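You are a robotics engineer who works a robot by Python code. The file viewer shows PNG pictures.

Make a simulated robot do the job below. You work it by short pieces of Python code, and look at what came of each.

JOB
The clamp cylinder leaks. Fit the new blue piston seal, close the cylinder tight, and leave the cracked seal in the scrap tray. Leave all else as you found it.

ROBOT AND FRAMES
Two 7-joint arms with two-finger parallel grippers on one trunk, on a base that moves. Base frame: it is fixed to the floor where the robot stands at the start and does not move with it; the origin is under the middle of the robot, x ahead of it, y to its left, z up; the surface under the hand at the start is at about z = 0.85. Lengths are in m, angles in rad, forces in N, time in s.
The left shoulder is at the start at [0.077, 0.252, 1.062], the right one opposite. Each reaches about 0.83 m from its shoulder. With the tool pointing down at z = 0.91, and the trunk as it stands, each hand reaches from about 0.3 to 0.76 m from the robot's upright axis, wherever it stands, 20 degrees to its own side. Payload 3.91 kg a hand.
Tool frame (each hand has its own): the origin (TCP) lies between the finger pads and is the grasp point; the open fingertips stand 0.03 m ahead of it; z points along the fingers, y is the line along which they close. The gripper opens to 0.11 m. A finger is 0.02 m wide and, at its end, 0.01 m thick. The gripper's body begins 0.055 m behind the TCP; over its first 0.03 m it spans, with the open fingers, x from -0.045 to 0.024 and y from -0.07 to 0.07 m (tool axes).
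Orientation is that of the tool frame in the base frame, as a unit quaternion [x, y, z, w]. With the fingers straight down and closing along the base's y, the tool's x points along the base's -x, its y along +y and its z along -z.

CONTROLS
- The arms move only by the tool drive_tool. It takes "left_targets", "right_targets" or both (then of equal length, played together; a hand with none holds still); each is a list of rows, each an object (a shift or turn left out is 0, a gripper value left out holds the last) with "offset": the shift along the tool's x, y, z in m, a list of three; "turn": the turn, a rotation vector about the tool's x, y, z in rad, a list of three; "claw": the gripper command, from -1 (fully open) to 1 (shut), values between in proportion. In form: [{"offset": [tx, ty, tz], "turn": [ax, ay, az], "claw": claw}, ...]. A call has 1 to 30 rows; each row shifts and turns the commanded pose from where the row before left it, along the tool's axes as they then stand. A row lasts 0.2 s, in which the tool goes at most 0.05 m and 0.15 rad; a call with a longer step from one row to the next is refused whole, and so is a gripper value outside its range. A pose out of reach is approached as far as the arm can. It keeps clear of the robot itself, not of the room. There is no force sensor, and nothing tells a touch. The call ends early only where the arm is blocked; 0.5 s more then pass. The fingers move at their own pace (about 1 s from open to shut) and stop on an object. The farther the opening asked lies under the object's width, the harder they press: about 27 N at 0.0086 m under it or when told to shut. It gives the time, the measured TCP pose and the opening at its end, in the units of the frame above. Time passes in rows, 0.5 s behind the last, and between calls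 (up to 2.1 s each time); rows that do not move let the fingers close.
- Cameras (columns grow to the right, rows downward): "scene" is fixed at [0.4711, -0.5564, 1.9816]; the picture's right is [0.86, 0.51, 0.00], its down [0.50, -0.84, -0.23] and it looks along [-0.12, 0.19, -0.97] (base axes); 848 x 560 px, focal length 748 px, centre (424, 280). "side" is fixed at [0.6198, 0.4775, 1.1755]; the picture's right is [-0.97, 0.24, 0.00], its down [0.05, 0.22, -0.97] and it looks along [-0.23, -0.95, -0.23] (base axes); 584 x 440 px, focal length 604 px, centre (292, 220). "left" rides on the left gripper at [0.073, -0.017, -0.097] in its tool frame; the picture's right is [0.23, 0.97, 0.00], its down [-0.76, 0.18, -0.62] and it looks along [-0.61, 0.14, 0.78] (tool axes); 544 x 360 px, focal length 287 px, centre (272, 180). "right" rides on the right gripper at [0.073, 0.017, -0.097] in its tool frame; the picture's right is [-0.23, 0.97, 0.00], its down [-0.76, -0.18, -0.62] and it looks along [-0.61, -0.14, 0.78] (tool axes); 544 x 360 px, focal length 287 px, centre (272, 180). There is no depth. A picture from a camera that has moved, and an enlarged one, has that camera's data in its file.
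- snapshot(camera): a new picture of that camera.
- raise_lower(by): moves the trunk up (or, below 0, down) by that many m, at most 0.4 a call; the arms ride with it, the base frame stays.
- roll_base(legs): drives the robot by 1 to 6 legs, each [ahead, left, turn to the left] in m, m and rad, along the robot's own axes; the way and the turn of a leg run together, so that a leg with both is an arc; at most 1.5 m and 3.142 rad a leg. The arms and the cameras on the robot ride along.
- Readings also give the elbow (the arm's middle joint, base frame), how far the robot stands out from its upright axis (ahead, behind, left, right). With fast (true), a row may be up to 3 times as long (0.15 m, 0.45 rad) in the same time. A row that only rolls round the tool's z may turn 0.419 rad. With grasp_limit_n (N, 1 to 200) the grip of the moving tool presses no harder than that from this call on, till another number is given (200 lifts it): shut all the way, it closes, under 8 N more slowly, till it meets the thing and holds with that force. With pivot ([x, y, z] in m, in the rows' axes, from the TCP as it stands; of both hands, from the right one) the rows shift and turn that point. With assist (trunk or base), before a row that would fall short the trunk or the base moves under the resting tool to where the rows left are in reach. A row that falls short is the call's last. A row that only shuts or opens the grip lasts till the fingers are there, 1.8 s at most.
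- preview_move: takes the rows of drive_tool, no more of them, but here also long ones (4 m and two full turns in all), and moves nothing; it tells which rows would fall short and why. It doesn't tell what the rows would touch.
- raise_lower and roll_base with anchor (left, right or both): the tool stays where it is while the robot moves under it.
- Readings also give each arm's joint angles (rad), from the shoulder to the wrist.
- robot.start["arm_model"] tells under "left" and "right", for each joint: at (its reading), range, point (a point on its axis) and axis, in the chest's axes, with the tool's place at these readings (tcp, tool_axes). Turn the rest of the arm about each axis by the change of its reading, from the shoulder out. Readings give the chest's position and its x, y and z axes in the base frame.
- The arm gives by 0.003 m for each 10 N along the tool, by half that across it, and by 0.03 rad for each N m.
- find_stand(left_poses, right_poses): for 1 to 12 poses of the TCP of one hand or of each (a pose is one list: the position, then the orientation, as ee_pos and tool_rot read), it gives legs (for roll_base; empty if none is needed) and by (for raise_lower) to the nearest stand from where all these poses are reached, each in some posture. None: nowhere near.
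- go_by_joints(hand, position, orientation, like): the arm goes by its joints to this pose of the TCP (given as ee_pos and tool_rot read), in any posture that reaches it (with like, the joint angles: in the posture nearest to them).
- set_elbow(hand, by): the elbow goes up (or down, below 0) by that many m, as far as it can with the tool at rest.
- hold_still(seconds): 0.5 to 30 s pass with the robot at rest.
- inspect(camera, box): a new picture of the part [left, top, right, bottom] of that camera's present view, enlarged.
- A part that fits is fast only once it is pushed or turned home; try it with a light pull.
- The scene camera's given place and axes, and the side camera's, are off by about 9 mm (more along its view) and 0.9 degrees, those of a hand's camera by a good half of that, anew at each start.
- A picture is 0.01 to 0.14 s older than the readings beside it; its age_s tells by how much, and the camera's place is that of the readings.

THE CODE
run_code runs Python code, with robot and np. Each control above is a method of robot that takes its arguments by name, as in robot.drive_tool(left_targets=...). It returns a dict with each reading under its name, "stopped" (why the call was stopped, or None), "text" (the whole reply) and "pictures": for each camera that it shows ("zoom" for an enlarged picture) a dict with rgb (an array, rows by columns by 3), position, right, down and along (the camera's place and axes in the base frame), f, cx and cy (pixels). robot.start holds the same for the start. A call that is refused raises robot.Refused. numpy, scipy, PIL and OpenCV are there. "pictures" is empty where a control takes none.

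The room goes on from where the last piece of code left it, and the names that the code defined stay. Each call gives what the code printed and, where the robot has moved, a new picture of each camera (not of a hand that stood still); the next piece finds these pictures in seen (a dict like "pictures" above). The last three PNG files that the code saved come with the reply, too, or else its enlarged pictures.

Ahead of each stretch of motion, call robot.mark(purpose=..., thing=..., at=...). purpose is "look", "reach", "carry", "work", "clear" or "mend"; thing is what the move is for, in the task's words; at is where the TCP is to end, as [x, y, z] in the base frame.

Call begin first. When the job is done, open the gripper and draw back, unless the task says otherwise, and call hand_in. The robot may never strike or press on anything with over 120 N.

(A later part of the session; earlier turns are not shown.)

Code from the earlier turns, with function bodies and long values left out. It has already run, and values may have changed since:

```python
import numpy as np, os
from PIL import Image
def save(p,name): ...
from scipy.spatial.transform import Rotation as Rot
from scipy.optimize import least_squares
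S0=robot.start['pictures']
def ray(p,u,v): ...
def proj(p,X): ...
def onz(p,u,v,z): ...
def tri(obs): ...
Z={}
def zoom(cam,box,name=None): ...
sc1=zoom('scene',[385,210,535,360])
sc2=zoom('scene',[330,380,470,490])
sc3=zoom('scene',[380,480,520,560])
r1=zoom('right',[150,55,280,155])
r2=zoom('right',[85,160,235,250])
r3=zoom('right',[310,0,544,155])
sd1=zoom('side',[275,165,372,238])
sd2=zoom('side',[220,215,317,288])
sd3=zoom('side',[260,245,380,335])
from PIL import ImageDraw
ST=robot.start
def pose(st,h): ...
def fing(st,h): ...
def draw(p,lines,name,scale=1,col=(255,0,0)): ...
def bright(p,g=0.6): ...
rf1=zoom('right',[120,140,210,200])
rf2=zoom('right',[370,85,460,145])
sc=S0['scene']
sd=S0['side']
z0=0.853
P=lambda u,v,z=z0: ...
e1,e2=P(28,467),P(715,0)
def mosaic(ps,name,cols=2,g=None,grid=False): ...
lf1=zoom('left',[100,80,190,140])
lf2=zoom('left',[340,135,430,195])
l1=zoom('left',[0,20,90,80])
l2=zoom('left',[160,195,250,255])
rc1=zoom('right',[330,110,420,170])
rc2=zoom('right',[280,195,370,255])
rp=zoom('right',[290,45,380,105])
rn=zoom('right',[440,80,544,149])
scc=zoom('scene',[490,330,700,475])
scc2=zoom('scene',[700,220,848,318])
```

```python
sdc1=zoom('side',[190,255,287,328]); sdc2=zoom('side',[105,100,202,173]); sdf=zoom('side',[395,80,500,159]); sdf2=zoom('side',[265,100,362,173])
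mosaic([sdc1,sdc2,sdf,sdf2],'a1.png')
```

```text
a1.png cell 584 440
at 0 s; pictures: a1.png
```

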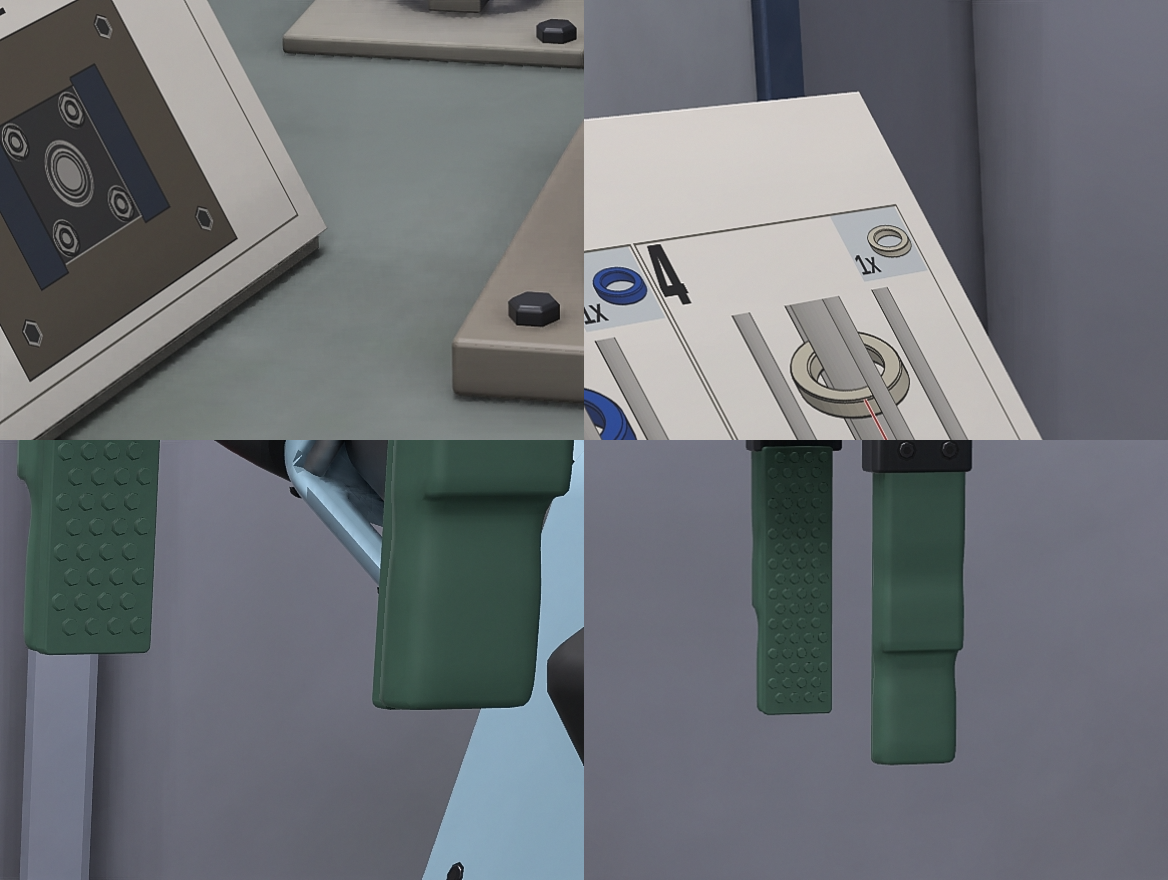

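```python
CAMS=['scene','side','right','left']
CAL={c:np.zeros(6) for c in CAMS}
OBS=[]   # (cam, pic-geometry, u, v, key or ('f',toolpos,toolR,sx,y), sigma_px)
def geo(p): return {k:(np.array(v,float) if k in('position','right','down','along') else v) for k,v in p.items() if k!='rgb'}
def corr(cam,p,c=None):
    c=CAL[cam] if c is None else c
    Rn=np.array([p['right'],p['down'],p['along']],float).T
    U,_,Vt=np.linalg.svd(Rn); Rn=U@Vt
    Rc=Rn@Rot.from_rotvec(c[:3]).as_matrix()
    q=dict(p); q['position']=np.array(p['position'],float)+Rn@c[3:]; q['right'],q['down'],q['along']=Rc.T
    return q
def add(cam,p,key,u,v,s=1.5,vid=None): OBS.append((cam,geo(p),u,v,key,s,vid))
def addf(cam,p,st,h,sx,sy,u,v,s=2.,vid=None):
    t,R=pose(st,h); OBS.append((cam,geo(p),u,v,('f',t,R,sx,sy*st[h+'_opening']/2),s,vid))
add('scene',sc1,'rod',424,184); add('side',sd1,'rod',286,72)
add('scene',sc1,'A',329,182); add('side',sd1,'A',395,132); add('right',r3,'A',504,80)
add('scene',sc1,'B',407,286); add('side',sd1,'B',203,127); add('right',rn,'B',711-544,557-360)
add('scene',sc1,'C',514,211); add('side',sd1,'C',171,162); add('right',rn,'C',1057-544,619-360)
add('scene',sc1,'D',436,108); add('side',sd1,'D',374,168)
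add('scene',sc1,'bB',330,488); add('side',sd3,'bB',178,129); add('right',rp,'bB',268,503-360)
add('scene',sc1,'bC',626,276); add('side',sd3,'bC',91,292); add('left',l1,'bC',302,533-360)
add('scene',sc1,'bD',482,87); add('side',sd3,'bD',441,315)
add('scene',sc2,'seal',399,271); add('side',sd2,'seal',287,183); add('right',r1,'seal',250,219)
add('scene',sc2,'s1',443,89); add('side',sd2,'s1',376,266); add('right',r1,'s1',391,124)
add('scene',sc2,'s2',355,457); add('side',sd2,'s2',204,181); add('right',r1,'s2',133,280)
add('scene',sc3,'ring',510,348); add('right',r2,'ring',452,198)
add('scene',scc,'c1',96,66); add('side',sdc1,'c1',298,215); add('right',rc1,'c1',307,167)
add('scene',scc,'c2',357,366); add('side',sdc2,'c2',897-584,205)
add('scene',scc,'c3',282,537); add('right',rc2,'c3',703-544,191)
add('scene',scc2,'c4',274,692-560); add('left',l2,'c4',872-544,521-360)
addf('right',rf1,ST,'right',1,-1,238.5,89); addf('right',rf1,ST,'right',-1,-1,341,267); addf('right',rf2,ST,'right',1,1,135,104); addf('right',rc1,ST,'right',-1,1,371,177)
addf('left',lf1,ST,'left',1,-1,335,140); addf('left',lf2,ST,'left',1,1,244,100); addf('left',lf2,ST,'left',-1,1,147,273)
addf('side',sdf,ST,'left',-1,-1,48,214); addf('side',sdf,ST,'left',1,-1,150,213); addf('side',sdf,ST,'left',-1,1,373,267)
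addf('side',sdf2,ST,'right',-1,-1,184,274); addf('side',sdf2,ST,'right',1,-1,247,273); addf('side',sdf2,ST,'right',-1,1,287,323)
PTS={}; FP=np.array([0.01,0.03,0.0])
LEVEL=[['A','B','C','D'],['bB','bC','bD'],['s1','s2'],['c1','c4']]
def BA(verbose=True):
    global FP
    keys=sorted({o[4] for o in OBS if isinstance(o[4],str)})
    vids=sorted({o[6] for o in OBS if o[6] is not None})
    for k in keys:
        if k not in PTS: PTS[k]=tri([(corr(o[0],o[1]),o[2],o[3]) for o in OBS if isinstance(o[4],str) and o[4]==k])[0]
    x0=np.concatenate([CAL[c] for c in CAMS]+[FP]+[PTS[k] for k in keys]+[np.zeros(6*len(vids))])
    n=27+3*len(keys)
    def res(x):
        r=[]; fp=x[24:27]; pt={k:x[27+3*i:30+3*i] for i,k in enumerate(keys)}
        for cam,p,u,v,key,s,vid in OBS:
            i=CAMS.index(cam); c=x[6*i:6*i+6].copy()
            if vid is not None: j=vids.index(vid); c+=x[n+6*j:n+6*j+6]
            if isinstance(key,str): X=pt[key]
            elif key[0]=='f': X=key[1]+key[2]@np.array([key[3]*fp[0],key[4]+np.sign(key[4])*fp[2],fp[1]])
            r+=list((proj(corr(cam,p,c),X)-[u,v])/s)
        for i,c in enumerate(CAMS):
            k=1 if i<2 else 0.6
            r+=list(x[6*i:6*i+3]/(0.011*k))+list(x[6*i+3:6*i+6]/(0.007*k))
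        r+=[(fp[0]-0.01)/0.0005,(fp[1]-0.03)/0.002,fp[2]/0.0005]
        for L in LEVEL:
            zs=np.array([pt[k][2] for k in L if k in pt]); r+=list((zs-zs.mean())/0.0001)
        for j in range(len(vids)): r+=list(x[n+6*j:n+6*j+3]/0.001)+list(x[n+6*j+3:n+6*j+6]/0.0002)
        return np.array(r)
    s=least_squares(res,x0,x_scale=0.001,loss='soft_l1',f_scale=2.)
    x=s.x; cov=np.linalg.inv(s.jac.T@s.jac); sg=np.sqrt(np.diag(cov))
    for i,c in enumerate(CAMS): CAL[c]=x[6*i:6*i+6]
    FP=x[24:27]
    for i,k in enumerate(keys): PTS[k]=x[27+3*i:30+3*i]
    if verbose:
        for i,c in enumerate(CAMS): print(c,np.round(CAL[c]*1000,1),np.round(sg[6*i:6*i+6]*1000,1))
        print('FP',FP,sg[24:27])
        for i,k in enumerate(keys): print(k,np.round(PTS[k],4),np.round(sg[27+3*i:30+3*i]*1000,1))
        r=s.fun[:2*len(OBS)].reshape(-1,2); print('rms',np.sqrt((r**2).mean()))
        for o,e in zip(OBS,r):
            if np.abs(e).max()>1.8: print('  big',o[0],o[4] if isinstance(o[4],str) else 'f',o[6],np.round(e,1))
BA()
```

```text
scene [-6.8 -6.9 12.2 -6.2  0.2  3.2] [3.3 3.2 1.8 3.2 3.3 3.3]
side [-2.6  3.4  1.2 -2.2  1.6  0.1] [1.  1.6 3.1 1.7 2.1 3.1]
right [ 4.9  1.9 16.9 -1.  -1.7  4.7] [3.2 3.6 1.5 0.6 1.2 1.4]
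left [-3.7  0.3 -4.4  2.6 -2.7 -0.4] [2.8 3.  1.4 0.5 1.2 1.5]
FP [0.00971215 0.0281791  0.00095713] [8.54317258e-05 1.77884113e-03 2.42687379e-04]
A [ 0.346  -0.3456  1.0166] [0.4 0.7 1.8]
B [ 0.3889 -0.3645  1.0166] [0.4 0.5 1.8]
C [ 0.408  -0.3221  1.0166] [0.5 0.8 1.8]
D [ 0.3652 -0.3029  1.0166] [0.5 0.9 1.8]
bB [ 0.3921 -0.4215  0.8674] [0.7 0.7 2. ]
bC [ 0.4522 -0.2858  0.8674] [0.9 1.  2. ]
bD [ 0.362  -0.2457  0.8674] [0.8 1.  2. ]
c1 [ 0.4934 -0.3725  0.8609] [0.9 0.8 2.1]
c2 [ 0.5999 -0.4504  1.0894] [0.9 1.  2. ]
c3 [ 0.6406 -0.4918  0.8535] [1.3 1.1 2.5]
c4 [ 0.7313 -0.0464  0.8609] [2.  1.2 2.1]
ring [ 0.5607 -0.6285  0.8586] [0.9 1.3 2.4]
rod [ 0.3772 -0.3336  1.0345] [0.5 0.8 1.8]
s1 [ 0.3939 -0.5171  0.8594] [0.7 0.8 2. ]
s2 [ 0.4255 -0.6192  0.8594] [0.7 1.1 2. ]
seal [ 0.4096 -0.568   0.8714] [0.7 0.9 2.1]
rms 0.39543195204243525
  big right seal None [-0.1  1.8]
at 0 s; pictures: none, as the robot has not moved
```

```python
O=np.mean([PTS[k] for k in 'ABCD'],0); TH=np.radians(-23.9)
U=np.array([np.cos(TH),np.sin(TH),0]); V=np.array([-np.sin(TH),np.cos(TH),0]); EZ=np.array([0,0,1.])
def T(u,v,z): return np.array([O[0],O[1],0])+u*U+v*V+z*EZ
def toT(X): d=np.array(X)-[O[0],O[1],0]; return np.array([d@U,d@V,d[2]])
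def Rz(a): return Rot.from_rotvec([0,0,a]).as_matrix()
def down(xdeg):
    a=np.radians(xdeg); x=np.array([np.cos(a),np.sin(a),0]); z=-EZ
    return np.array([x,np.cross(z,x),z]).T
def yaw(R): return np.degrees(np.arctan2(R[1,0],R[0,0]))%360
def claw(w): return float(np.clip(1-2*w/0.11,-1,1))
LAST=ST
CMD={h:pose(ST,h) for h in('left','right')}
def rows_from(p0,R0,poses):
    rows=[];p,R=p0,R0
    for q in poses:
        row={'offset':[float(x) for x in R.T@(q[0]-p)],'turn':[float(x) for x in Rot.from_matrix(R.T@q[1]).as_rotvec()]}
        if len(q)>2 and q[2] is not None: row['claw']=float(q[2])
        rows.append(row); p,R=q[0],q[1]
    return rows
def prev(h,poses):
    r=robot.preview_move(**{h+'_targets':rows_from(*CMD[h],poses)}); print(r['text']); return r
scC=lambda p: corr('scene',p)
a=onz(scC(sc3),510,348,0.8586); b=onz(scC(sc3),287,552,0.856); c=onz(corr('right',r2),452,198,0.8586)
print(a,b,c,np.degrees(np.arctan2(*(a-b)[[1,0]])))
print('far end',onz(corr('right',r2),60,170,0.855))
sdir=(a-b)*[1,1,0]; sdir/=np.linalg.norm(sdir)
g=PTS['ring']-0.09*sdir; g[2]=0.881
xa=np.degrees(np.arctan2(-sdir[1],-sdir[0]))%360; print(g,xa)
r=prev('right',[(g+[0,0,0.06],down(xa)),(g,down(xa)),(g+[0,0,0.1],down(xa)),(np.array([0.30,-0.41,1.07]),down(225)),(np.array([0.30,-0.41,1.04]),down(225))])
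print({k:v for k,v in r.items() if k!='text'})
```

```text
[ 0.56064596 -0.62854674  0.8586    ] [ 0.5384458  -0.69484506  0.856     ] [ 0.56065771 -0.62845553  0.8586    ] 71.4867414244915
far end [ 0.50843284 -0.78140924  0.855     ]
[ 0.53208308 -0.71387425  0.881     ] 251.4867414244915
right hand would fall short: row 1, 2, 3 (row 1: the arm is stretched; short by 0.009 m and 0.035 rad; another posture of the arm reaches the last pose; with assist the robot looks for a place from which the rows are in reach)
{'stopped': None, 'right hand would fall short': 'row 1, 2, 3 (row 1: the arm is stretched; short by 0.009 m and 0.035 rad; another posture of the arm reaches the last pose; with assist the robot looks for a place from which the rows are in reach)', 'pictures': {}}
at 0 s; pictures: scene, side
```

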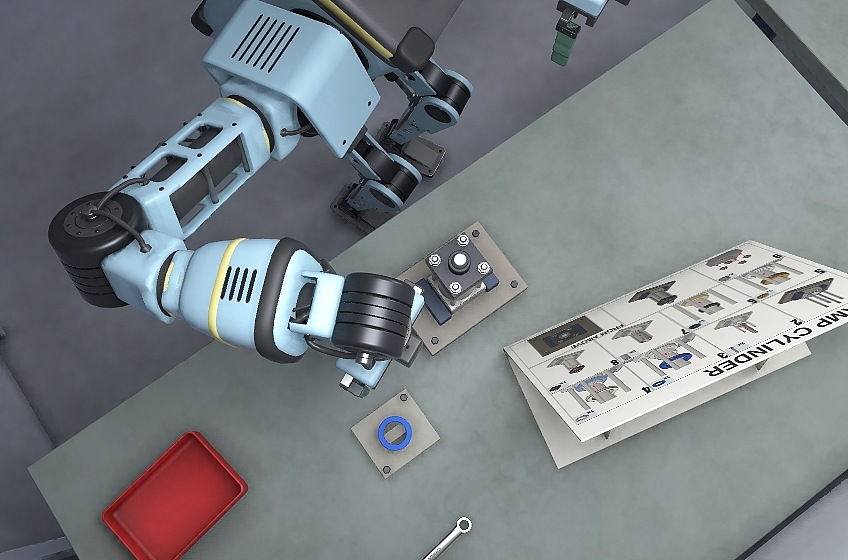

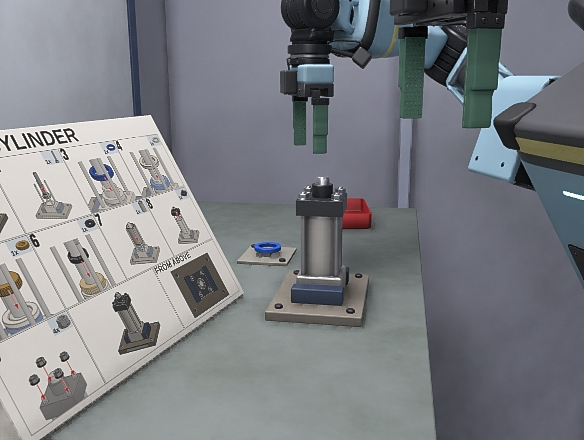

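```python
AM=robot.start['arm_model']
def fk(h,q):
    m=AM[h]; R=np.eye(3); t=np.zeros(3); pts=[]
    for i in range(7):
        a=np.array(m['axis'][i]); a=a/np.linalg.norm(a); p=np.array(m['point'][i])
        pts.append(R@p+t)
        Ri=Rot.from_rotvec(a*(q[i]-m['at'][i])).as_matrix()
        t=R@(p-Ri@p)+t; R=R@Ri
    return R@np.array(m['tcp'])+t, R@np.array(m['tool_axes']).T, pts
def chest(st): return np.array(st['chest position']), np.array(st['chest axes']).T
def ik(h,p,R,q0,ch,wreg=0.02):
    cp,cR=ch; pl=cR.T@(p-cp); Rl=cR.T@R; rg=np.array(AM[h]['range']); q0=np.clip(q0,rg[:,0]+1e-3,rg[:,1]-1e-3)
    def f(q):
        a,b,_=fk(h,q); return np.concatenate([(a-pl)*100,Rot.from_matrix(b@Rl.T).as_rotvec()*20,wreg*(q-q0),0.3*np.maximum(0,0.25-np.minimum(q-rg[:,0],rg[:,1]-q))])
    s=least_squares(f,q0,bounds=(rg[:,0],rg[:,1])); a,b,pts=fk(h,s.x)
    return s.x,np.linalg.norm(a-pl),np.linalg.norm(Rot.from_matrix(b@Rl.T).as_rotvec()),cp+cR@pts[3]
ch0=chest(ST)
a,b,_=fk('right',ST['right_joint angles']); print(ch0[0]+ch0[1]@a, np.round(ch0[1]@b,3))
print('wheel modules',[np.round(onz(scC(sc),u,v,z),3) for u,v,z in [(345,215,0.05),(385,190,0.25),(440,165,0.05),(445,105,0.25)]])
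for sh in ([-0.02,-0.13,0],[-0.03,-0.14,0.0]):
    ch=(ch0[0]+sh,ch0[1]); q=np.array(ST['right_joint angles']); print(sh)
    L=[('sp',g+[0,0,.08],down(xa)),('sp',g,down(xa)),('A',PTS['A']+T(-.04,-.08,0.03)-T(0,0,0),down(220)),('C',PTS['C']+T(.04,-.08,0.03)-T(0,0,0),down(275)),('C2',PTS['C']+T(.08,-.04,0.03)-T(0,0,0),down(310)),
       ('D',PTS['D']+T(-.085,-.03,0.03)-T(0,0,0),down(175)),('nut',T(0,0,1.04),down(156)),('rodlift',T(0,0,1.17),down(156)),('park',T(-0.03,-0.2,0.88),down(156)),('parkL',T(-0.03,0.2,0.88),down(156)),('seal',PTS['seal']+[0,0,.02],down(156)),('tray',T(0.03,-0.48,0.92),down(156))]
    for n,p,R in L:
        q,e,er,el=ik('right',p,R,q,ch); print(n,np.round(q,2),round(e,4),round(er,3),np.round(el,2))
```

```text
[ 0.35681155 -0.4814692   1.08580476] [[-1.    -0.     0.003]
 [-0.     1.    -0.001]
 [-0.003 -0.001 -1.   ]]
wheel modules [array([-0.044, -0.148,  0.05 ]), array([ 0.06 , -0.087,  0.25 ]), array([0.106, 0.105, 0.05 ]), array([0.074, 0.18 , 0.25 ])]
[-0.02, -0.13, 0]
sp [-0.28  2.23  0.46  1.04  2.19 -1.4  -1.42] 0.0 0.0 [ 0.24 -0.64  1.19]
sp [-0.41  2.2   0.46  1.09  2.18 -1.24 -1.4 ] 0.0 0.0 [ 0.24 -0.64  1.16]
A [ 0.65  2.32  0.4   2.43  2.42 -1.3   0.16] 0.0 0.0 [ 0.07 -0.62  1.3 ]
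C [ 0.12  2.32  0.7   2.    2.23 -1.4  -0.86] 0.0 0.0 [ 0.18 -0.61  1.27]
C2 [-0.23  2.33  1.07  1.81  2.09 -1.56 -1.41] 0.0 0.0 [ 0.24 -0.61  1.23]
D [-0.09  2.35  1.31  2.39  2.31 -1.43  1.54] 0.0 0.0 [ 0.22 -0.6   1.26]
nut [-0.19  2.32  1.18  2.13  2.15 -1.5   1.59] 0.0 0.0 [ 0.23 -0.61  1.23]
rodlift [-0.06  2.4   1.31  1.83  2.34 -1.79  1.5 ] 0.0 0.0 [ 0.22 -0.58  1.27]
park [-0.93  1.45  1.53  2.51  1.63 -1.61  1.25] 0.0065 0.031 [ 0.05 -0.72  1.06]
parkL [-1.    2.57  1.57  2.05  1.55 -1.33  1.9 ] 0.0526 0.243 [ 0.35 -0.54  1.06]
seal [-0.9   1.71  1.52  1.99  1.6  -1.61  0.99] 0.0 0.0 [ 0.13 -0.71  1.07]
tray [-0.9   1.06  1.67  1.85  1.57 -1.76  0.19] 0.0 0.0 [-0.08 -0.69  1.05]
[-0.03, -0.14, 0.0]
sp [-0.3   2.26  0.47  1.02  2.21 -1.4  -1.41] 0.0 0.0 [ 0.23 -0.64  1.19]
sp [-0.44  2.23  0.47  1.07  2.2  -1.24 -1.39] 0.0 0.0 [ 0.24 -0.65  1.16]
A [ 0.56  2.32  0.48  2.4   2.4  -1.3   0.2 ] 0.0 0.0 [ 0.07 -0.63  1.3 ]
C [ 0.04  2.32  0.79  1.97  2.2  -1.43 -0.83] 0.0 0.0 [ 0.19 -0.62  1.26]
C2 [-0.35  2.33  1.22  1.77  2.03 -1.63 -1.37] 0.0 0.0 [ 0.25 -0.61  1.21]
D [-0.22  2.38  1.43  2.35  2.26 -1.48  1.6 ] 0.0 0.0 [ 0.23 -0.6   1.24]
nut [-0.37  2.32  1.37  2.09  2.08 -1.6   1.66] 0.0 0.0 [ 0.25 -0.61  1.21]
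rodlift [-0.1   2.44  1.35  1.79  2.32 -1.79  1.51] 0.0 0.0 [ 0.22 -0.59  1.27]
park [-0.92  1.51  1.52  2.51  1.62 -1.6   1.3 ] 0.0044 0.021 [ 0.06 -0.73  1.06]
parkL [-1.01  2.57  1.57  2.03  1.55 -1.3   1.88] 0.0592 0.271 [ 0.34 -0.55  1.06]
seal [-0.9   1.75  1.51  1.98  1.61 -1.6   1.01] 0.0 0.0 [ 0.14 -0.71  1.07]
tray [-0.9   1.08  1.66  1.88  1.58 -1.76  0.24] 0.0 0.0 [-0.08 -0.7   1.05]
at 0 s; pictures: none, as the robot has not moved
```

```python
def tilt(azdeg,al,camup=True):
    # tool z points to azimuth az, al degrees off straight down; camera (+x) on the upper side
    a=np.radians(azdeg); f=np.array([np.cos(a),np.sin(a),0]); al=np.radians(al)
    z=np.sin(al)*f-np.cos(al)*EZ; x=np.cos(al)*f+np.sin(al)*EZ
    if not camup: x=-x
    return np.array([x,np.cross(z,x),z]).T
def margin(h,q):
    rg=np.array(AM[h]['range']); m=np.minimum(q-rg[:,0],rg[:,1]-q); return round(m.min(),2),int(m.argmin())+1
def chest_at(u,v,hd):
    c=T(u,v,0); return c+Rz(np.radians(hd))@(ch0[0]-[-0.0023,0,0]), Rz(np.radians(hd))@ch0[1]
D=-23.9
for (u,v,hd) in [(-0.44,-0.12,-10),(-0.43,-0.10,-14)]:
    ch=chest_at(u,v,hd); print('stand',np.round(T(u,v,0),3),hd)
    def hp(k,a): return PTS[k]+0.09*(np.cos(np.radians(a))*U+np.sin(np.radians(a))*V)+[0,0,.024]
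    L=[('sp',g+[0,0,.07],down(xa)),('sp',g,down(xa))]+[(k+str(a),hp(k,a),down(a+D)) for k,a in [('A',240),('A',290),('B',240),('B',290),('C',290),('C',340),('D',200),('D',250)]]
    for n,p,R in L:
        q,e,er,el=ik('right',p,R,np.array(ST['right_joint angles']),ch); print('R',n,np.round(q,2),round(e,4),round(er,3),np.round(toT(el),2),margin('right',q))
    for az in (20,45,70):
      for cu in (True,False):
        for n,p in [('ring',T(0.0,-0.17,0.885)),('up',T(0,-0.17,1.02))]:
            q,e,er,el=ik('right',p,tilt(az+D,60,cu),np.array(ST['right_joint angles']),ch); print('R',az,cu,n,np.round(q,2),round(e,4),round(er,3),np.round(toT(el),2),margin('right',q))
    for n,p,R in [('nut',T(0,0,1.04),down(156)),('lift',T(0,0,1.17),down(156)),('rodspot',T(0,-0.17,0.99),down(156)),('rodspot',T(0,-0.17,1.1),down(156)),('park',T(-0.03,0.15,0.88),down(156)),('park',T(0.05,0.3,0.88),down(156))]:
        q,e,er,el=ik('left',p,R,np.array(ST['left_joint angles']),ch); print('L',n,np.round(q,2),round(e,4),round(er,3),np.round(toT(el),2),margin('left',q))
```

```text
stand [-0.074 -0.265  0.   ] -10
R sp [-0.88  2.57  1.57  0.9   1.61 -1.69 -1.09] 0.002 0.01 [ 0.02 -0.43  1.1 ] (np.float64(0.0), 2)
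R sp [-0.92  2.57  1.4   0.92  1.7  -1.52 -1.09] 0.0 0.0 [ 0.02 -0.43  1.08] (np.float64(0.0), 2)
R A240 [-0.47  2.57  1.57  2.14  2.1  -1.5   0.76] 0.016 0.076 [-0.02 -0.44  1.21] (np.float64(0.0), 2)
R A290 [-0.56  2.57  1.57  1.94  2.   -1.61 -0.3 ] 0.0102 0.048 [-0.   -0.43  1.19] (np.float64(0.0), 2)
R B240 [-0.53  2.57  1.57  2.02  2.04 -1.57  0.65] 0.0137 0.065 [-0.01 -0.43  1.2 ] (np.float64(0.0), 2)
R B290 [-0.61  2.57  1.57  1.81  1.94 -1.64 -0.42] 0.0127 0.06 [ 0.   -0.43  1.18] (np.float64(0.0), 2)
R C290 [-0.62  2.57  1.57  1.83  1.93 -1.52 -0.4 ] 0.0366 0.174 [ 0.   -0.43  1.17] (np.float64(0.0), 2)
R C340 [-0.67  2.57  1.57  1.74  1.85 -1.38 -1.36] 0.0698 0.327 [ 0.01 -0.43  1.16] (np.float64(0.0), 2)
R D200 [-0.47  2.57  1.57  2.2   2.08 -1.22  1.52] 0.0702 0.318 [-0.02 -0.44  1.21] (np.float64(0.0), 2)
R D250 [-0.51  2.57  1.57  2.1   2.05 -1.43  0.55] 0.036 0.17 [-0.01 -0.43  1.2 ] (np.float64(0.0), 2)
R 20 True ring [ 0.47 -0.26 -0.41  2.51  2.65  1.46 -0.04] 0.0425 0.095 [-0.33 -0.25  0.74] (np.float64(0.0), 4)
R 20 True up [0.4  2.57 0.14 2.51 2.86 0.3  2.89] 0.0564 0.431 [-0.19 -0.5   1.34] (np.float64(0.0), 2)
R 20 False ring [-1.15  2.49  1.3   2.51  0.24 -1.79  1.79] 0.0425 0.095 [ 0.01 -0.45  1.01] (np.float64(0.0), 4)
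R 20 False up [-0.98  2.47  1.92  2.51  0.95 -1.91  1.54] 0.0359 0.151 [ 0.01 -0.46  1.08] (np.float64(0.0), 4)
R 45 True ring [ 2.57  0.94 -2.57  2.51  2.86  0.78  1.98] 0.0351 0.119 [-0.04 -0.55  1.13] (np.float64(0.0), 3)
R 45 True up [0.39 2.57 0.22 2.51 2.86 0.22 2.71] 0.0314 0.163 [-0.18 -0.5   1.34] (np.float64(0.0), 4)
R 45 False ring [-1.1   1.99  1.26  2.51  0.23 -0.77  1.33] 0.0356 0.097 [-0.08 -0.59  1.04] (np.float64(0.0), 4)
R 45 False up [-1.04  2.04  1.96  2.51  1.17 -1.14  0.93] 0.0323 0.138 [-0.06 -0.58  1.07] (np.float64(0.0), 4)
R 70 True ring [-0.28  2.19  0.35  2.5   2.62  0.35  2.08] 0.0 0.0 [-0.07 -0.56  1.17] (np.float64(0.01), 4)
R 70 True up [0.32 2.26 0.26 2.51 2.64 0.03 2.49] 0.0023 0.011 [-0.16 -0.57  1.27] (np.float64(0.0), 4)
R 70 False ring [-0.21  2.32  0.24  2.5   2.37  0.45 -0.75] 0.0 0.0 [-0.07 -0.53  1.21] (np.float64(0.01), 4)
R 70 False up [-0.78  1.82  1.56  2.51  1.46 -0.64  0.37] 0.0023 0.011 [-0.12 -0.62  1.09] (np.float64(0.0), 4)
L nut [ 2.43  0.25 -1.42  1.66 -1.26  1.76 -1.93] 0.0 0.0 [-0.13  0.27  1.16] (np.float64(0.25), 6)
L lift [ 2.78  0.18 -1.53  1.36 -0.97  1.84 -2.12] 0.0 0.0 [-0.17  0.24  1.26] (np.float64(0.17), 6)
L rodspot [ 2.43 -0.21 -1.53  1.34 -1.28  1.62 -1.82] 0.0 0.0 [-0.1   0.12  1.16] (np.float64(0.19), 2)
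L rodspot [ 2.69 -0.25 -1.51  1.13 -1.05  1.72 -1.95] 0.0 0.0 [-0.14  0.1   1.23] (np.float64(0.15), 2)
L park [ 2.05  0.72 -1.45  2.02 -1.6   1.66 -2.1 ] 0.0 0.0 [-0.21  0.4   1.04] (np.float64(0.35), 6)
L park [ 2.08  0.82 -1.47  1.56 -1.61  1.63 -2.65] 0.0 0.0 [-0.23  0.42  1.05] (np.float64(0.35), 7)
stand [-0.057 -0.251  0.   ] -14
R sp [-0.88  2.57  1.57  0.99  1.62 -1.64 -1.08] 0.0106 0.05 [ 0.01 -0.44  1.1 ] (np.float64(0.0), 2)
R sp [-0.99  2.57  1.57  0.99  1.57 -1.55 -1.08] 0.008 0.038 [ 0.01 -0.44  1.07] (np.float64(0.0), 2)
R A240 [-0.46  2.57  1.57  2.16  2.11 -1.47  0.71] 0.0196 0.093 [-0.03 -0.45  1.22] (np.float64(0.0), 2)
R A290 [-0.56  2.57  1.57  1.97  2.01 -1.58 -0.34] 0.0155 0.074 [-0.02 -0.44  1.19] (np.float64(0.0), 2)
R B240 [-0.52  2.57  1.57  2.04  2.05 -1.53  0.61] 0.0184 0.087 [-0.02 -0.44  1.2 ] (np.float64(0.0), 2)
R B290 [-0.6   2.57  1.57  1.84  1.95 -1.6  -0.46] 0.0189 0.09 [-0.01 -0.44  1.18] (np.float64(0.0), 2)
R C290 [-0.61  2.57  1.57  1.87  1.94 -1.48 -0.43] 0.0428 0.203 [-0.01 -0.44  1.18] (np.float64(0.0), 2)
R C340 [-0.66  2.57  1.57  1.79  1.86 -1.33 -1.39] 0.0771 0.358 [-0.01 -0.44  1.16] (np.float64(0.0), 2)
R D200 [-0.45  2.57  1.57  2.24  2.1  -1.19  1.48] 0.0738 0.332 [-0.03 -0.45  1.22] (np.float64(0.0), 2)
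R D250 [-0.49  2.57  1.57  2.13  2.07 -1.39  0.51] 0.0402 0.189 [-0.03 -0.44  1.21] (np.float64(0.0), 2)
R 20 True ring [ 0.47 -0.26 -0.41  2.51  2.72  1.46 -0.08] 0.0455 0.09 [-0.33 -0.24  0.74] (np.float64(0.0), 4)
R 20 True up [0.38 2.57 0.18 2.51 2.86 0.29 2.87] 0.0544 0.41 [-0.2  -0.5   1.33] (np.float64(0.0), 2)
R 20 False ring [-1.15  2.49  1.3   2.51  0.22 -1.72  1.75] 0.0454 0.09 [-0.   -0.46  1.01] (np.float64(0.0), 4)
R 20 False up [-1.    2.48  1.95  2.51  0.96 -1.86  1.48] 0.0371 0.155 [-0.   -0.47  1.08] (np.float64(0.0), 4)
R 45 True ring [ 0.63 -0.33  0.14  2.51  0.47 -1.82  2.52] 0.0325 0.095 [-0.28 -0.22  0.75] (np.float64(0.0), 4)
R 45 True up [0.37 2.57 0.26 2.51 2.86 0.21 2.69] 0.0296 0.146 [-0.19 -0.49  1.33] (np.float64(0.0), 4)
R 45 False ring [-1.08  2.01  1.24  2.51  0.25 -0.72  1.3 ] 0.0324 0.094 [-0.1  -0.59  1.04] (np.float64(0.0), 4)
R 45 False up [ 0.37  2.57  0.26  2.51  2.86  0.21 -0.45] 0.0296 0.146 [-0.19 -0.49  1.33] (np.float64(0.0), 4)
R 70 True ring [-0.32  2.18  0.41  2.48  2.62  0.29  2.05] 0.0 0.0 [-0.09 -0.57  1.17] (np.float64(0.03), 4)
R 70 True up [ 0.27  2.24  0.33  2.51  2.62 -0.    2.48] 0.0 0.0 [-0.18 -0.57  1.26] (np.float64(0.0), 4)
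R 70 False ring [-0.24  2.32  0.28  2.48  2.31  0.39 -0.72] 0.0 0.0 [-0.08 -0.54  1.2 ] (np.float64(0.03), 4)
R 70 False up [ 0.1   2.05  0.56  2.51  1.55 -0.22  0.36] 0.0 0.0 [-0.16 -0.6   1.2 ] (np.float64(0.0), 4)
L nut [ 2.43  0.3  -1.41  1.74 -1.24  1.76 -1.82] 0.0 0.0 [-0.1   0.28  1.16] (np.float64(0.25), 6)
L lift [ 2.78  0.24 -1.51  1.45 -0.96  1.84 -2.  ] 0.0 0.0 [-0.14  0.26  1.26] (np.float64(0.17), 6)
L rodspot [ 2.4  -0.18 -1.49  1.4  -1.31  1.64 -1.72] 0.0 0.0 [-0.07  0.13  1.15] (np.float64(0.22), 2)
L rodspot [ 2.67 -0.21 -1.48  1.19 -1.07  1.73 -1.85] 0.0 0.0 [-0.11  0.11  1.23] (np.float64(0.19), 2)
L park [ 2.04  0.79 -1.43  2.13 -1.59  1.66 -1.99] 0.0 0.0 [-0.18  0.42  1.04] (np.float64(0.34), 6)
L park [ 2.07  0.94 -1.46  1.71 -1.6   1.64 -2.55] 0.0 0.0 [-0.22  0.45  1.05] (np.float64(0.37), 6)
at 0 s; pictures: none, as the robot has not moved
```

```python
def ikm(h,p,R,ch,seeds):
    best=None
    for s in seeds:
        q,e,er,el=ik(h,p,R,np.array(s,float),ch)
        sc_=e*100+er*20-min(margin(h,q)[0],0.25)
        if best is None or sc_<best[0]-1e-3: best=(sc_,q,e,er,el)
    return best[1:]
F1=[[2.2,0.6,1.4,1.7,1.4,-1.7,j] for j in (0,1.5,-1.5)]
def show(tag,h,p,R,ch,seeds):
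    q,e,er,el=ikm(h,p,R,ch,seeds); m=margin(h,q); print(tag,np.round(q,2),round(e,4),round(er,3),np.round(toT(el),2),float(m[0]),m[1])
for (u,v,hd) in [(-0.44,-0.12,-10),(-0.45,-0.10,-6)]:
    ch=chest_at(u,v,hd); print('stand',np.round(T(u,v,0),3),hd)
    L=[('sp',g+[0,0,.07],down(xa)),('sp',g,down(xa))]+[(k+str(a),hp(k,a),down(a+D)) for k,a in [('A',240),('A',300),('B',240),('B',300),('C',290),('C',350),('D',190),('D',250)]]+[('tray',T(0.03,-0.48,0.93),down(180))]
    for n,p,R in L: show('R '+n,'right',p,R,ch,F1)
    for az in (55,75):
        for n,p in [('ring',T(0.02,-0.16,0.885)),('up',T(0.02,-0.16,1.02))]:
            show('R %d %s'%(az,n),'right',p,tilt(az+D,60),ch,[[1.5,1.0,1.0,2.2,2.0,-0.5,2.5],[1.5,1.0,1.0,2.2,-1.0,0.5,0],[1.5,1.0,1.0,2.2,2.0,-0.5,-2.5]])
    show('L rodspot','left',T(0.02,-0.16,1.1),down(150),ch,[ST['left_joint angles']])
    show('L rodspot','left',T(0.02,-0.16,0.99),down(150),ch,[ST['left_joint angles']])
    show('L lift','left',T(0.0,0,1.17),down(150),ch,[ST['left_joint angles']])
```

```text
stand [-0.074 -0.265  0.   ] -10
R sp [ 2.17  0.55 -1.33  0.87  1.42 -1.79 -1.11] 0.0 0.0 [ 0.02 -0.42  1.08] 0.22 6
R sp [ 1.94  0.53 -1.06  0.92  1.18 -1.78 -1.12] 0.0 0.0 [ 0.02 -0.42  1.02] 0.23 6
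R A240 [ 2.42  0.45 -1.31  2.08  1.99 -1.77  0.9 ] 0.0 0.0 [ 0.02 -0.39  1.16] 0.24 6
R A300 [ 2.44  0.49 -1.42  1.83  1.91 -1.78 -0.45] 0.0 0.0 [ 0.01 -0.4   1.16] 0.23 6
R B240 [ 2.43  0.48 -1.37  1.96  1.95 -1.77  0.74] 0.0 0.0 [ 0.01 -0.4   1.16] 0.24 6
R B300 [ 2.44  0.47 -1.47  1.67  1.87 -1.78 -0.61] 0.0 0.0 [ 0.01 -0.4   1.16] 0.23 6
R C290 [ 2.43  0.36 -1.45  1.62  1.86 -1.78 -0.37] 0.0 0.0 [ 0.02 -0.36  1.16] 0.23 6
R C350 [ 2.42  0.11 -1.5   1.15  1.8  -1.78 -1.65] 0.0 0.0 [ 0.01 -0.27  1.16] 0.23 6
R D190 [ 2.41  0.08 -1.3   1.84  1.92 -1.77  1.9 ] 0.0 0.0 [ 0.01 -0.27  1.16] 0.24 6
R D250 [ 2.42  0.34 -1.34  1.94  1.94 -1.77  0.69] 0.0 0.0 [ 0.02 -0.35  1.16] 0.24 6
R tray [ 0.08  1.49  0.72  2.13  1.64 -1.81  0.35] 0.0 0.0 [-0.21 -0.67  1.05] 0.2 6
R 55 ring [ 1.6   1.19 -1.35  2.51 -2.66  0.75  0.92] 0.0065 0.021 [-0.1  -0.6   0.99] 0.0 4
R 55 up [ 2.78  1.16 -2.02  2.51 -2.08  0.66  0.97] 0.0102 0.043 [-0.1  -0.6   1.15] 0.0 4
R 75 ring [ 0.71  0.37 -0.02  2.39  1.13 -1.5   2.76] 0.0 0.0 [-0.2  -0.44  0.76] 0.12 4
R 75 up [ 1.29  0.88 -0.33  2.41 -1.7   1.24  0.12] 0.0 0.0 [-0.08 -0.55  0.92] 0.1 4
L rodspot [ 2.66 -0.25 -1.51  1.06 -1.08  1.75 -2.12] 0.0 0.0 [-0.13  0.1   1.22] 0.15 2
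L rodspot [ 2.41 -0.21 -1.52  1.28 -1.31  1.64 -1.99] 0.0 0.0 [-0.1   0.12  1.15] 0.19 2
L lift [ 2.78  0.18 -1.53  1.36 -0.97  1.84 -2.22] 0.0 0.0 [-0.17  0.24  1.26] 0.17 6
stand [-0.075 -0.243  0.   ] -6
R sp [ 2.17  0.7  -1.34  0.94  1.44 -1.79 -1.12] 0.0 0.0 [ 0.02 -0.41  1.08] 0.22 6
R sp [ 1.91  0.68 -1.05  0.98  1.21 -1.78 -1.14] 0.0 0.0 [ 0.02 -0.41  1.02] 0.23 6
R A240 [ 2.44  0.61 -1.32  2.16  2.03 -1.77  0.9 ] 0.0 0.0 [ 0.02 -0.39  1.16] 0.24 6
R A300 [ 2.46  0.65 -1.44  1.91  1.93 -1.78 -0.46] 0.0 0.0 [ 0.01 -0.4   1.16] 0.23 6
R B240 [ 2.45  0.64 -1.39  2.04  1.97 -1.78  0.73] 0.0 0.0 [ 0.01 -0.4   1.16] 0.23 6
R B300 [ 2.46  0.63 -1.5   1.76  1.89 -1.78 -0.61] 0.0 0.0 [ 0.01 -0.4   1.16] 0.23 6
R C290 [ 2.45  0.52 -1.47  1.72  1.88 -1.78 -0.37] 0.0 0.0 [ 0.02 -0.36  1.16] 0.23 6
R C350 [ 2.43  0.28 -1.51  1.29  1.81 -1.78 -1.61] 0.0 0.0 [ 0.02 -0.28  1.16] 0.23 6
R D190 [ 2.41  0.23 -1.3   1.95  1.95 -1.77  1.94] 0.0 0.0 [ 0.02 -0.26  1.16] 0.24 6
R D250 [ 2.43  0.49 -1.35  2.03  1.97 -1.77  0.7 ] 0.0 0.0 [ 0.02 -0.35  1.16] 0.24 6
R tray [-0.59  1.38  1.4   2.1   1.63 -1.82  0.25] 0.0 0.0 [-0.22 -0.64  1.04] 0.19 6
R 55 ring [ 2.18  1.37 -1.99  2.51 -2.78  0.53  1.11] 0.0123 0.044 [-0.11 -0.59  1.05] 0.0 4
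R 55 up [-0.95  1.76  1.78  2.51 -1.85  0.82  0.64] 0.0152 0.068 [-0.11 -0.59  1.07] 0.0 4
R 75 ring [ 0.6   0.53  0.11  2.41  1.25 -1.39  2.76] 0.0 0.0 [-0.2  -0.47  0.78] 0.1 4
R 75 up [ 0.4   1.99  0.21  2.44  2.21 -0.25  2.75] 0.0 0.0 [-0.15 -0.59  1.2 ] 0.08 4
L rodspot [ 2.71 -0.4  -1.57  0.87 -1.01  1.7  -2.24] 0.0059 0.028 [-0.17  0.09  1.22] 0.0 2
L rodspot [ 2.45 -0.39 -1.56  1.05 -1.27  1.62 -2.11] 0.0 0.0 [-0.14  0.11  1.15] 0.02 2
L lift [ 2.78  0.02 -1.54  1.18 -0.97  1.84 -2.3 ] 0.0 0.0 [-0.19  0.22  1.26] 0.17 6
at 0 s; pictures: none, as the robot has not moved
```

```python
F2=[[0.5,2.2,0.4,2.0,2.2,-1.5,j] for j in (0.5,)]
for sh in ([-0.01,-0.08,0],):
    ch=(ch0[0]+sh,ch0[1])
    L=[('sp',g+[0,0,.07],down(xa)),('sp',g,down(xa))]+[(k+str(a),hp(k,a),down(a+D)) for k,a in [('A',220),('A',280),('B',220),('B',280),('C',290),('C',350),('D',190),('D',250)]]+[('tray',T(0.03,-0.48,0.93),down(180))]
    L+=[('nutD',PTS['D']+[0,0,.025],down(200)),('lift',T(0,0,1.17),down(200)),('spot',T(-0.02,0.14,0.99),down(200)),('spotup',T(-0.02,0.14,1.17),down(200)),('spot2',T(-0.02,0.17,0.99),down(200)),('spot2',T(-0.08,0.15,0.88),down(200)),('pk',T(0.02,-0.14,0.88),down(160)),('pk',T(-0.06,-0.22,0.9),down(160))]
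    for n,p,R in L: show('R '+n,'right',p,R,ch,F2)
    for az in (-35,-55,-75):
        for n,p in [('ring',T(-0.02,0.15,0.885)),('up',T(-0.02,0.15,1.02)),('park',T(0.06,0.2,0.865))]:
            show('L %d %s'%(az,n),'left',p,tilt(az,60),ch,[[1.5,1.0,-1.0,2.2,-2.0,0.5,2.5],[1.5,1.0,-1.0,2.2,1.0,-0.5,0],[1.5,1.0,-1.0,2.2,-2.0,0.5,-2.5]])
```

```text
R sp [-0.38  2.18  0.53  0.87  2.16 -1.45 -1.56] 0.0 0.0 [-0.01 -0.29  1.16] 0.38 2
R sp [-0.5   2.15  0.54  0.91  2.17 -1.31 -1.55] 0.0 0.0 [-0.01 -0.3   1.14] 0.41 2
R A220 [ 0.71  2.11  0.43  2.51  2.35 -1.46  0.69] 0.0 0.0 [-0.17 -0.38  1.24] 0.01 4
R A280 [ 0.52  1.92  0.49  2.28  2.12 -1.66 -0.5 ] 0.0 0.0 [-0.13 -0.39  1.19] 0.23 4
R B220 [ 0.61  2.12  0.41  2.38  2.26 -1.46  0.59] 0.0 0.0 [-0.15 -0.37  1.25] 0.13 4
R B280 [ 0.41  1.99  0.49  2.13  2.09 -1.61 -0.62] 0.0 0.0 [-0.12 -0.38  1.2 ] 0.38 4
R C290 [ 0.21  2.15  0.63  2.06  2.14 -1.49 -0.76] 0.0 0.0 [-0.09 -0.33  1.24] 0.42 2
R C350 [-0.13  2.32  0.89  1.78  2.12 -1.5  -1.81] 0.0 0.0 [-0.04 -0.26  1.24] 0.25 2
R D190 [ 0.27  2.33  0.91  2.45  2.39 -1.3   1.47] 0.0 0.0 [-0.11 -0.29  1.29] 0.06 4
R D250 [ 0.48  2.12  0.57  2.39  2.27 -1.45  0.16] 0.0 0.0 [-0.13 -0.36  1.25] 0.12 4
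R tray [ 1.1   2.25 -1.11  1.65  2.16 -1.15 -0.58] 0.0 0.0 [-0.25 -0.41  1.23] 0.31 2
R nutD [ 0.08  2.32  0.89  2.2   2.25 -1.38  0.72] 0.0 0.0 [-0.07 -0.28  1.27] 0.24 2
R lift [ 0.17  2.33  1.03  1.87  2.39 -1.75  0.56] 0.0 0.0 [-0.09 -0.28  1.29] 0.24 2
R spot [-0.62  2.54  1.5   2.02  1.92 -1.57  1.06] 0.0 0.0 [ 0.03 -0.16  1.17] 0.03 2
R spotup [-0.29  2.57  1.57  1.73  2.24 -1.78  0.9 ] 0.0132 0.06 [-0.02 -0.18  1.26] 0.0 2
R spot2 [-0.69  2.57  1.57  1.99  1.88 -1.57  1.07] 0.0105 0.05 [ 0.04 -0.15  1.15] 0.0 2
R spot2 [-0.98  2.57  1.57  2.24  1.59 -1.53  1.32] 0.0081 0.038 [ 0.05 -0.15  1.07] 0.0 2
R pk [ 0.47  1.99 -0.1   2.35  1.75 -1.14  1.08] 0.0 0.0 [-0.12 -0.39  1.19] 0.17 4
R pk [ 0.98  2.35 -0.77  2.51  1.92 -0.93  0.71] 0.006 0.028 [-0.24 -0.38  1.27] 0.0 4
L -35 ring [ 2.29  0.06 -1.96  2.17  0.38 -1.3  -1.25] 0.0 0.0 [-0.18  0.46  1.1 ] 0.34 4
L -35 up [ 2.42  0.16 -1.61  2.19 -2.4   1.34  1.63] 0.0 0.0 [-0.2   0.49  1.16] 0.32 4
L -35 park [ 2.21  0.18 -1.97  1.94  0.33 -1.02 -1.41] 0.0 0.0 [-0.2   0.5   1.08] 0.58 4
L -55 ring [ 2.27  0.24 -1.97  2.17  0.28 -0.87 -1.5 ] 0.0 0.0 [-0.21  0.52  1.1 ] 0.34 4
L -55 up [ 2.35  0.32 -1.59  2.19 -2.35  0.96  1.27] 0.0 0.0 [-0.23  0.54  1.13] 0.32 4
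L -55 park [ 2.3   0.26 -2.08  1.9   0.24 -0.55 -1.48] 0.0 0.0 [-0.21  0.52  1.1 ] 0.49 3
L -75 ring [ 2.19  0.37 -1.9   2.07 -2.61  0.43  1.11] 0.0 0.0 [-0.23  0.55  1.07] 0.25 5
L -75 up [ 2.28  0.42 -1.54  2.09 -1.97  0.64  0.66] 0.0 0.0 [-0.24  0.56  1.11] 0.42 4
L -75 park [ 2.31  0.3  -2.1   1.75 -2.61  0.07  1.17] 0.0 0.0 [-0.22  0.54  1.1 ] 0.25 5
at 0 s; pictures: none, as the robot has not moved
```

```python
p=zoom('side',[250,0,400,160]); pc=corr('side',p)
t,R=pose(ST,'right')
L=[]
for x in np.arange(-0.06,0.121,0.02): L.append([t+R@[x,0,0.03],t+R@[x,0,-0.25]])
for z in np.arange(-0.24,0.031,0.02): L.append([t+R@[-0.06,0,z],t+R@[0.12,0,z]])
L.append([t+R@[0.073,0.017,-0.097]])
draw(bright(pc,0.7),L,'a1.png',scale=2)
p=zoom('scene',[300,250,450,410],'a2')
```

```text
at 0 s; pictures: a1.png, a2.png
```

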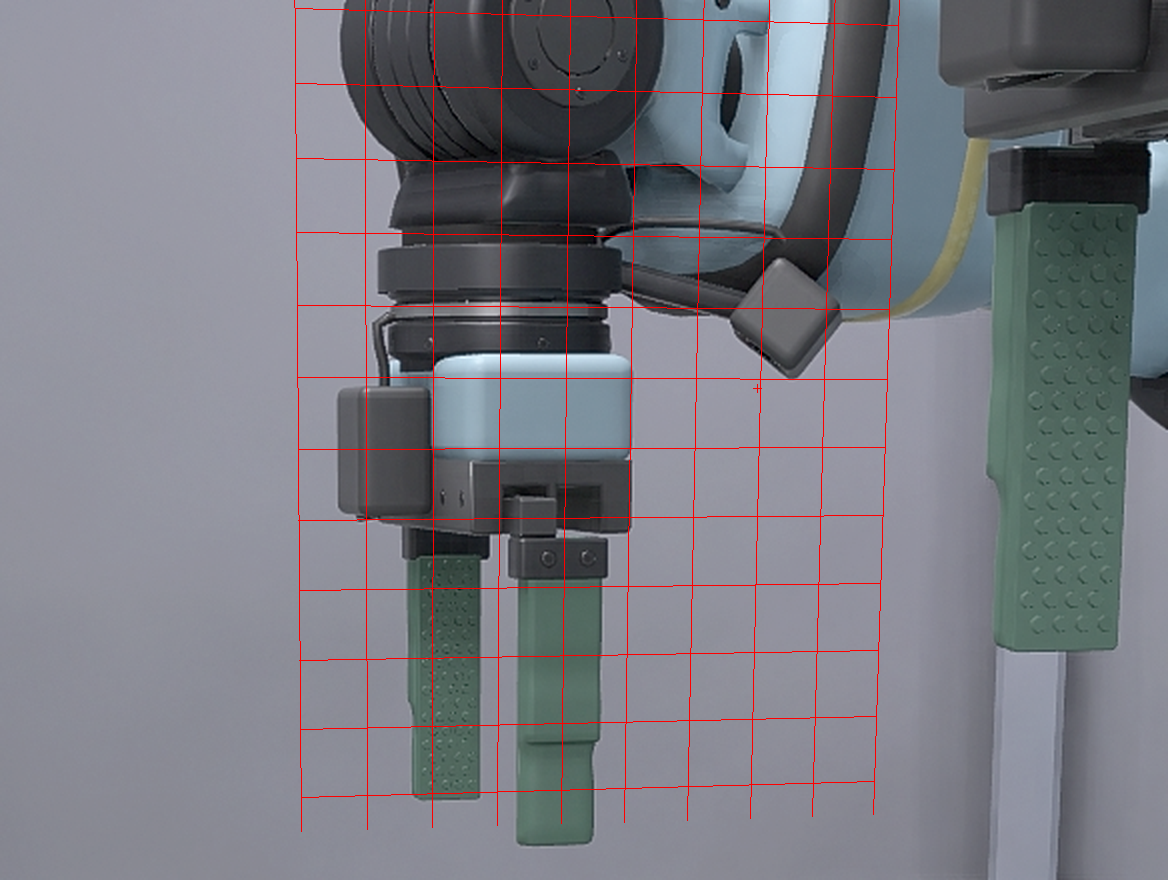

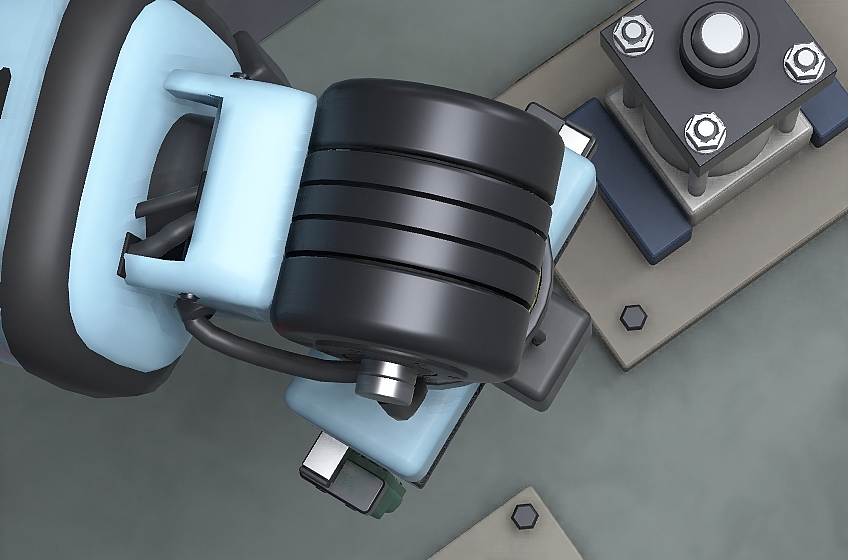

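```python
from scipy.spatial.transform import Slerp
CL={'left':-1.,'right':-1.}
def plan(h,wps,smooth=2.0):
    """wps: dicts p,R,w (opening),v (m/row),wv (rad/row). Corners are rounded, speed ramps at the ends."""
    p,R=CMD[h]; c=CL[h]; ts=[0.]; Ps=[p]; Rs=[R]; Cs=[c]
    for w in wps:
        p2=np.array(w.get('p',p),float); R2=w.get('R',R); c2=claw(w['w']) if 'w' in w else c
        dt=max(np.linalg.norm(p2-p)/w.get('v',0.045),np.linalg.norm(Rot.from_matrix(R.T@R2).as_rotvec())/w.get('wv',0.14),w.get('t',1e-3))
        ts.append(ts[-1]+dt); Ps.append(p2); Rs.append(R2); Cs.append(c2); p,R,c=p2,R2,c2
    ts=np.array(ts); Ps=np.array(Ps); sl=Slerp(ts,Rot.from_matrix(np.array(Rs)))
    n=int(np.ceil(ts[-1]+smooth-1e-6)); k=(ts[-1]+smooth)/n; out=[]
    for i in range(1,n+1):
        tt=np.clip(i*k-np.linspace(0,smooth,9),0,ts[-1])
        pp=np.array([np.interp(tt,ts,Ps[:,j]) for j in range(3)]).mean(1)
        out.append((pp,sl(tt).mean().as_matrix(),float(np.interp(min(i*k,ts[-1]),ts,Cs))))
    return out
LOG=[]
def err(h,st=None):
    st=st or LAST; p,R=pose(st,h); pc,Rc=CMD[h]
    return np.round((p-pc)*1000,1), np.round(np.degrees(Rot.from_matrix(R@Rc.T).as_rotvec()),2)
def status(h):
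    e=err(h); print(h,'t=%.1f'%LAST['time_s'],'p',LAST[h+'_ee_pos'],'yaw %.1f'%yaw(pose(LAST,h)[1]),'open',LAST[h+'_opening'],'err mm',e[0],'deg',e[1],'q',LAST[h+'_joint angles'])
def play(paths,quiet=False,**kw):
    global LAST
    n=max(len(v) for v in paths.values())
    paths={h:list(v)+[v[-1]]*(n-len(v)) for h,v in paths.items()}
    for i in range(0,n,30):
        args={h+'_targets':rows_from(*CMD[h],v[i:i+30]) for h,v in paths.items()}
        r=robot.drive_tool(**args,**kw); LAST=r
        for h,v in paths.items():
            q=v[i:i+30][-1]; CMD[h]=(q[0],q[1])
            cs=[x[2] for x in v[i:i+30] if len(x)>2 and x[2] is not None]
            if cs: CL[h]=cs[-1]
        LOG.append({k:v for k,v in r.items() if k!='pictures'})
        if r['stopped']:
            print('STOPPED',r['stopped']); print(r['text'])
            for h in paths: CMD[h]=pose(r,h)
            raise RuntimeError('stopped')
    if not quiet:
        for h in paths: status(h)
    return r
def check(h,path):
    step=max(1,int(np.ceil(len(path)/30))); pp=[x[:2] for x in path[step-1::step]]
    r=robot.preview_move(**{h+'_targets':rows_from(*CMD[h],pp)}); ok='fall short' not in r['text']
    if not ok: print('PREVIEW',r['text'])
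    return ok
def go(h,wps,smooth=2.0,chk=True,**kw):
    path=plan(h,wps,smooth)
    if chk and not check(h,path): raise RuntimeError('out of reach')
    return play({h:path},**kw)
def mark(purpose,thing,at): robot.mark(purpose=purpose,thing=thing,at=[float(x) for x in at])
g=PTS['ring']-0.088*sdir; g[2]=0.881
mark('reach','spanner',g)
r=robot.roll_base(legs=[[0,-0.06,0]]); LAST=r; print(r['text'])
for h in CMD: CMD[h]=pose(r,h)
r=go('right',[dict(p=g+[-0.03,0.03,0.09],R=down(xa-8),w=0.05),dict(p=g+[0,0,0.035],R=down(xa),w=0.04,v=0.03)])
print(r['text'])
```

```text
time_s: 1.6
left_ee_pos: [0.366, -0.076, 1.1619]
left_tool_rot: [0.0, 1.0, 0.0, -0.001]
left_opening: 0.1101
left_joint angles: [2.548, 0.096, -1.114, 1.602, -1.096, 2.011, -1.429]
left_elbow: [0.3769, 0.1978, 1.2095]
right_ee_pos: [0.3556, -0.541, 1.0846]
right_tool_rot: [0.0, 1.0, 0.0, 0.0]
right_opening: 0.1099
right_joint angles: [0.866, 2.0, 0.044, 1.911, 2.087, -1.754, 0.332]
right_elbow: [0.0646, -0.6115, 1.2063]
trunk travel left (down, up): [-0.325, 0.189]
robot x, y, heading: [-0.0032, -0.0616, 0.001]
stands out: [0.45, 0.311, 0.323, 0.629]
chest position: [0.0606, -0.06, 1.073]
chest axes: [[0.8457, 0.0001, -0.5337], [0.0001, 1.0, 0.0004], [0.5337, -0.0004, 0.8457]]
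right t=4.7 p [0.5325, -0.7122, 0.9154] yaw 251.4 open 0.0398 err mm [-0.2 -0.2 -0.6] deg [ 0.03  0.16 -0.04] q [-0.449, 2.154, 0.534, 0.841, 2.169, -1.393, -1.607]
time_s: 4.7
left_ee_pos: [0.3659, -0.0757, 1.1619]
left_tool_rot: [0.0, 1.0, 0.0, -0.001]
left_opening: 0.1101
left_joint angles: [2.548, 0.096, -1.114, 1.602, -1.096, 2.011, -1.429]
left_elbow: [0.3769, 0.1978, 1.2095]
right_ee_pos: [0.5325, -0.7122, 0.9154]
right_tool_rot: [-0.584, 0.812, 0.001, -0.001]
right_opening: 0.0398
right_joint angles: [-0.449, 2.154, 0.534, 0.841, 2.169, -1.393, -1.607]
right_elbow: [0.2549, -0.5789, 1.1449]
right joints allow a turn about the tool's z of: [4.712, -1.396]
trunk travel left (down, up): [-0.325, 0.189]
robot x, y, heading: [-0.0032, -0.0618, 0.001]
stands out: [0.594, 0.312, 0.323, 0.743]
chest position: [0.0605, -0.0597, 1.0731]
chest axes: [[0.8457, -0.0001, -0.5336], [0.0001, 1.0, 0.0], [0.5336, 0.0, 0.8457]]
at 5 s; pictures: scene, right, left, side
```

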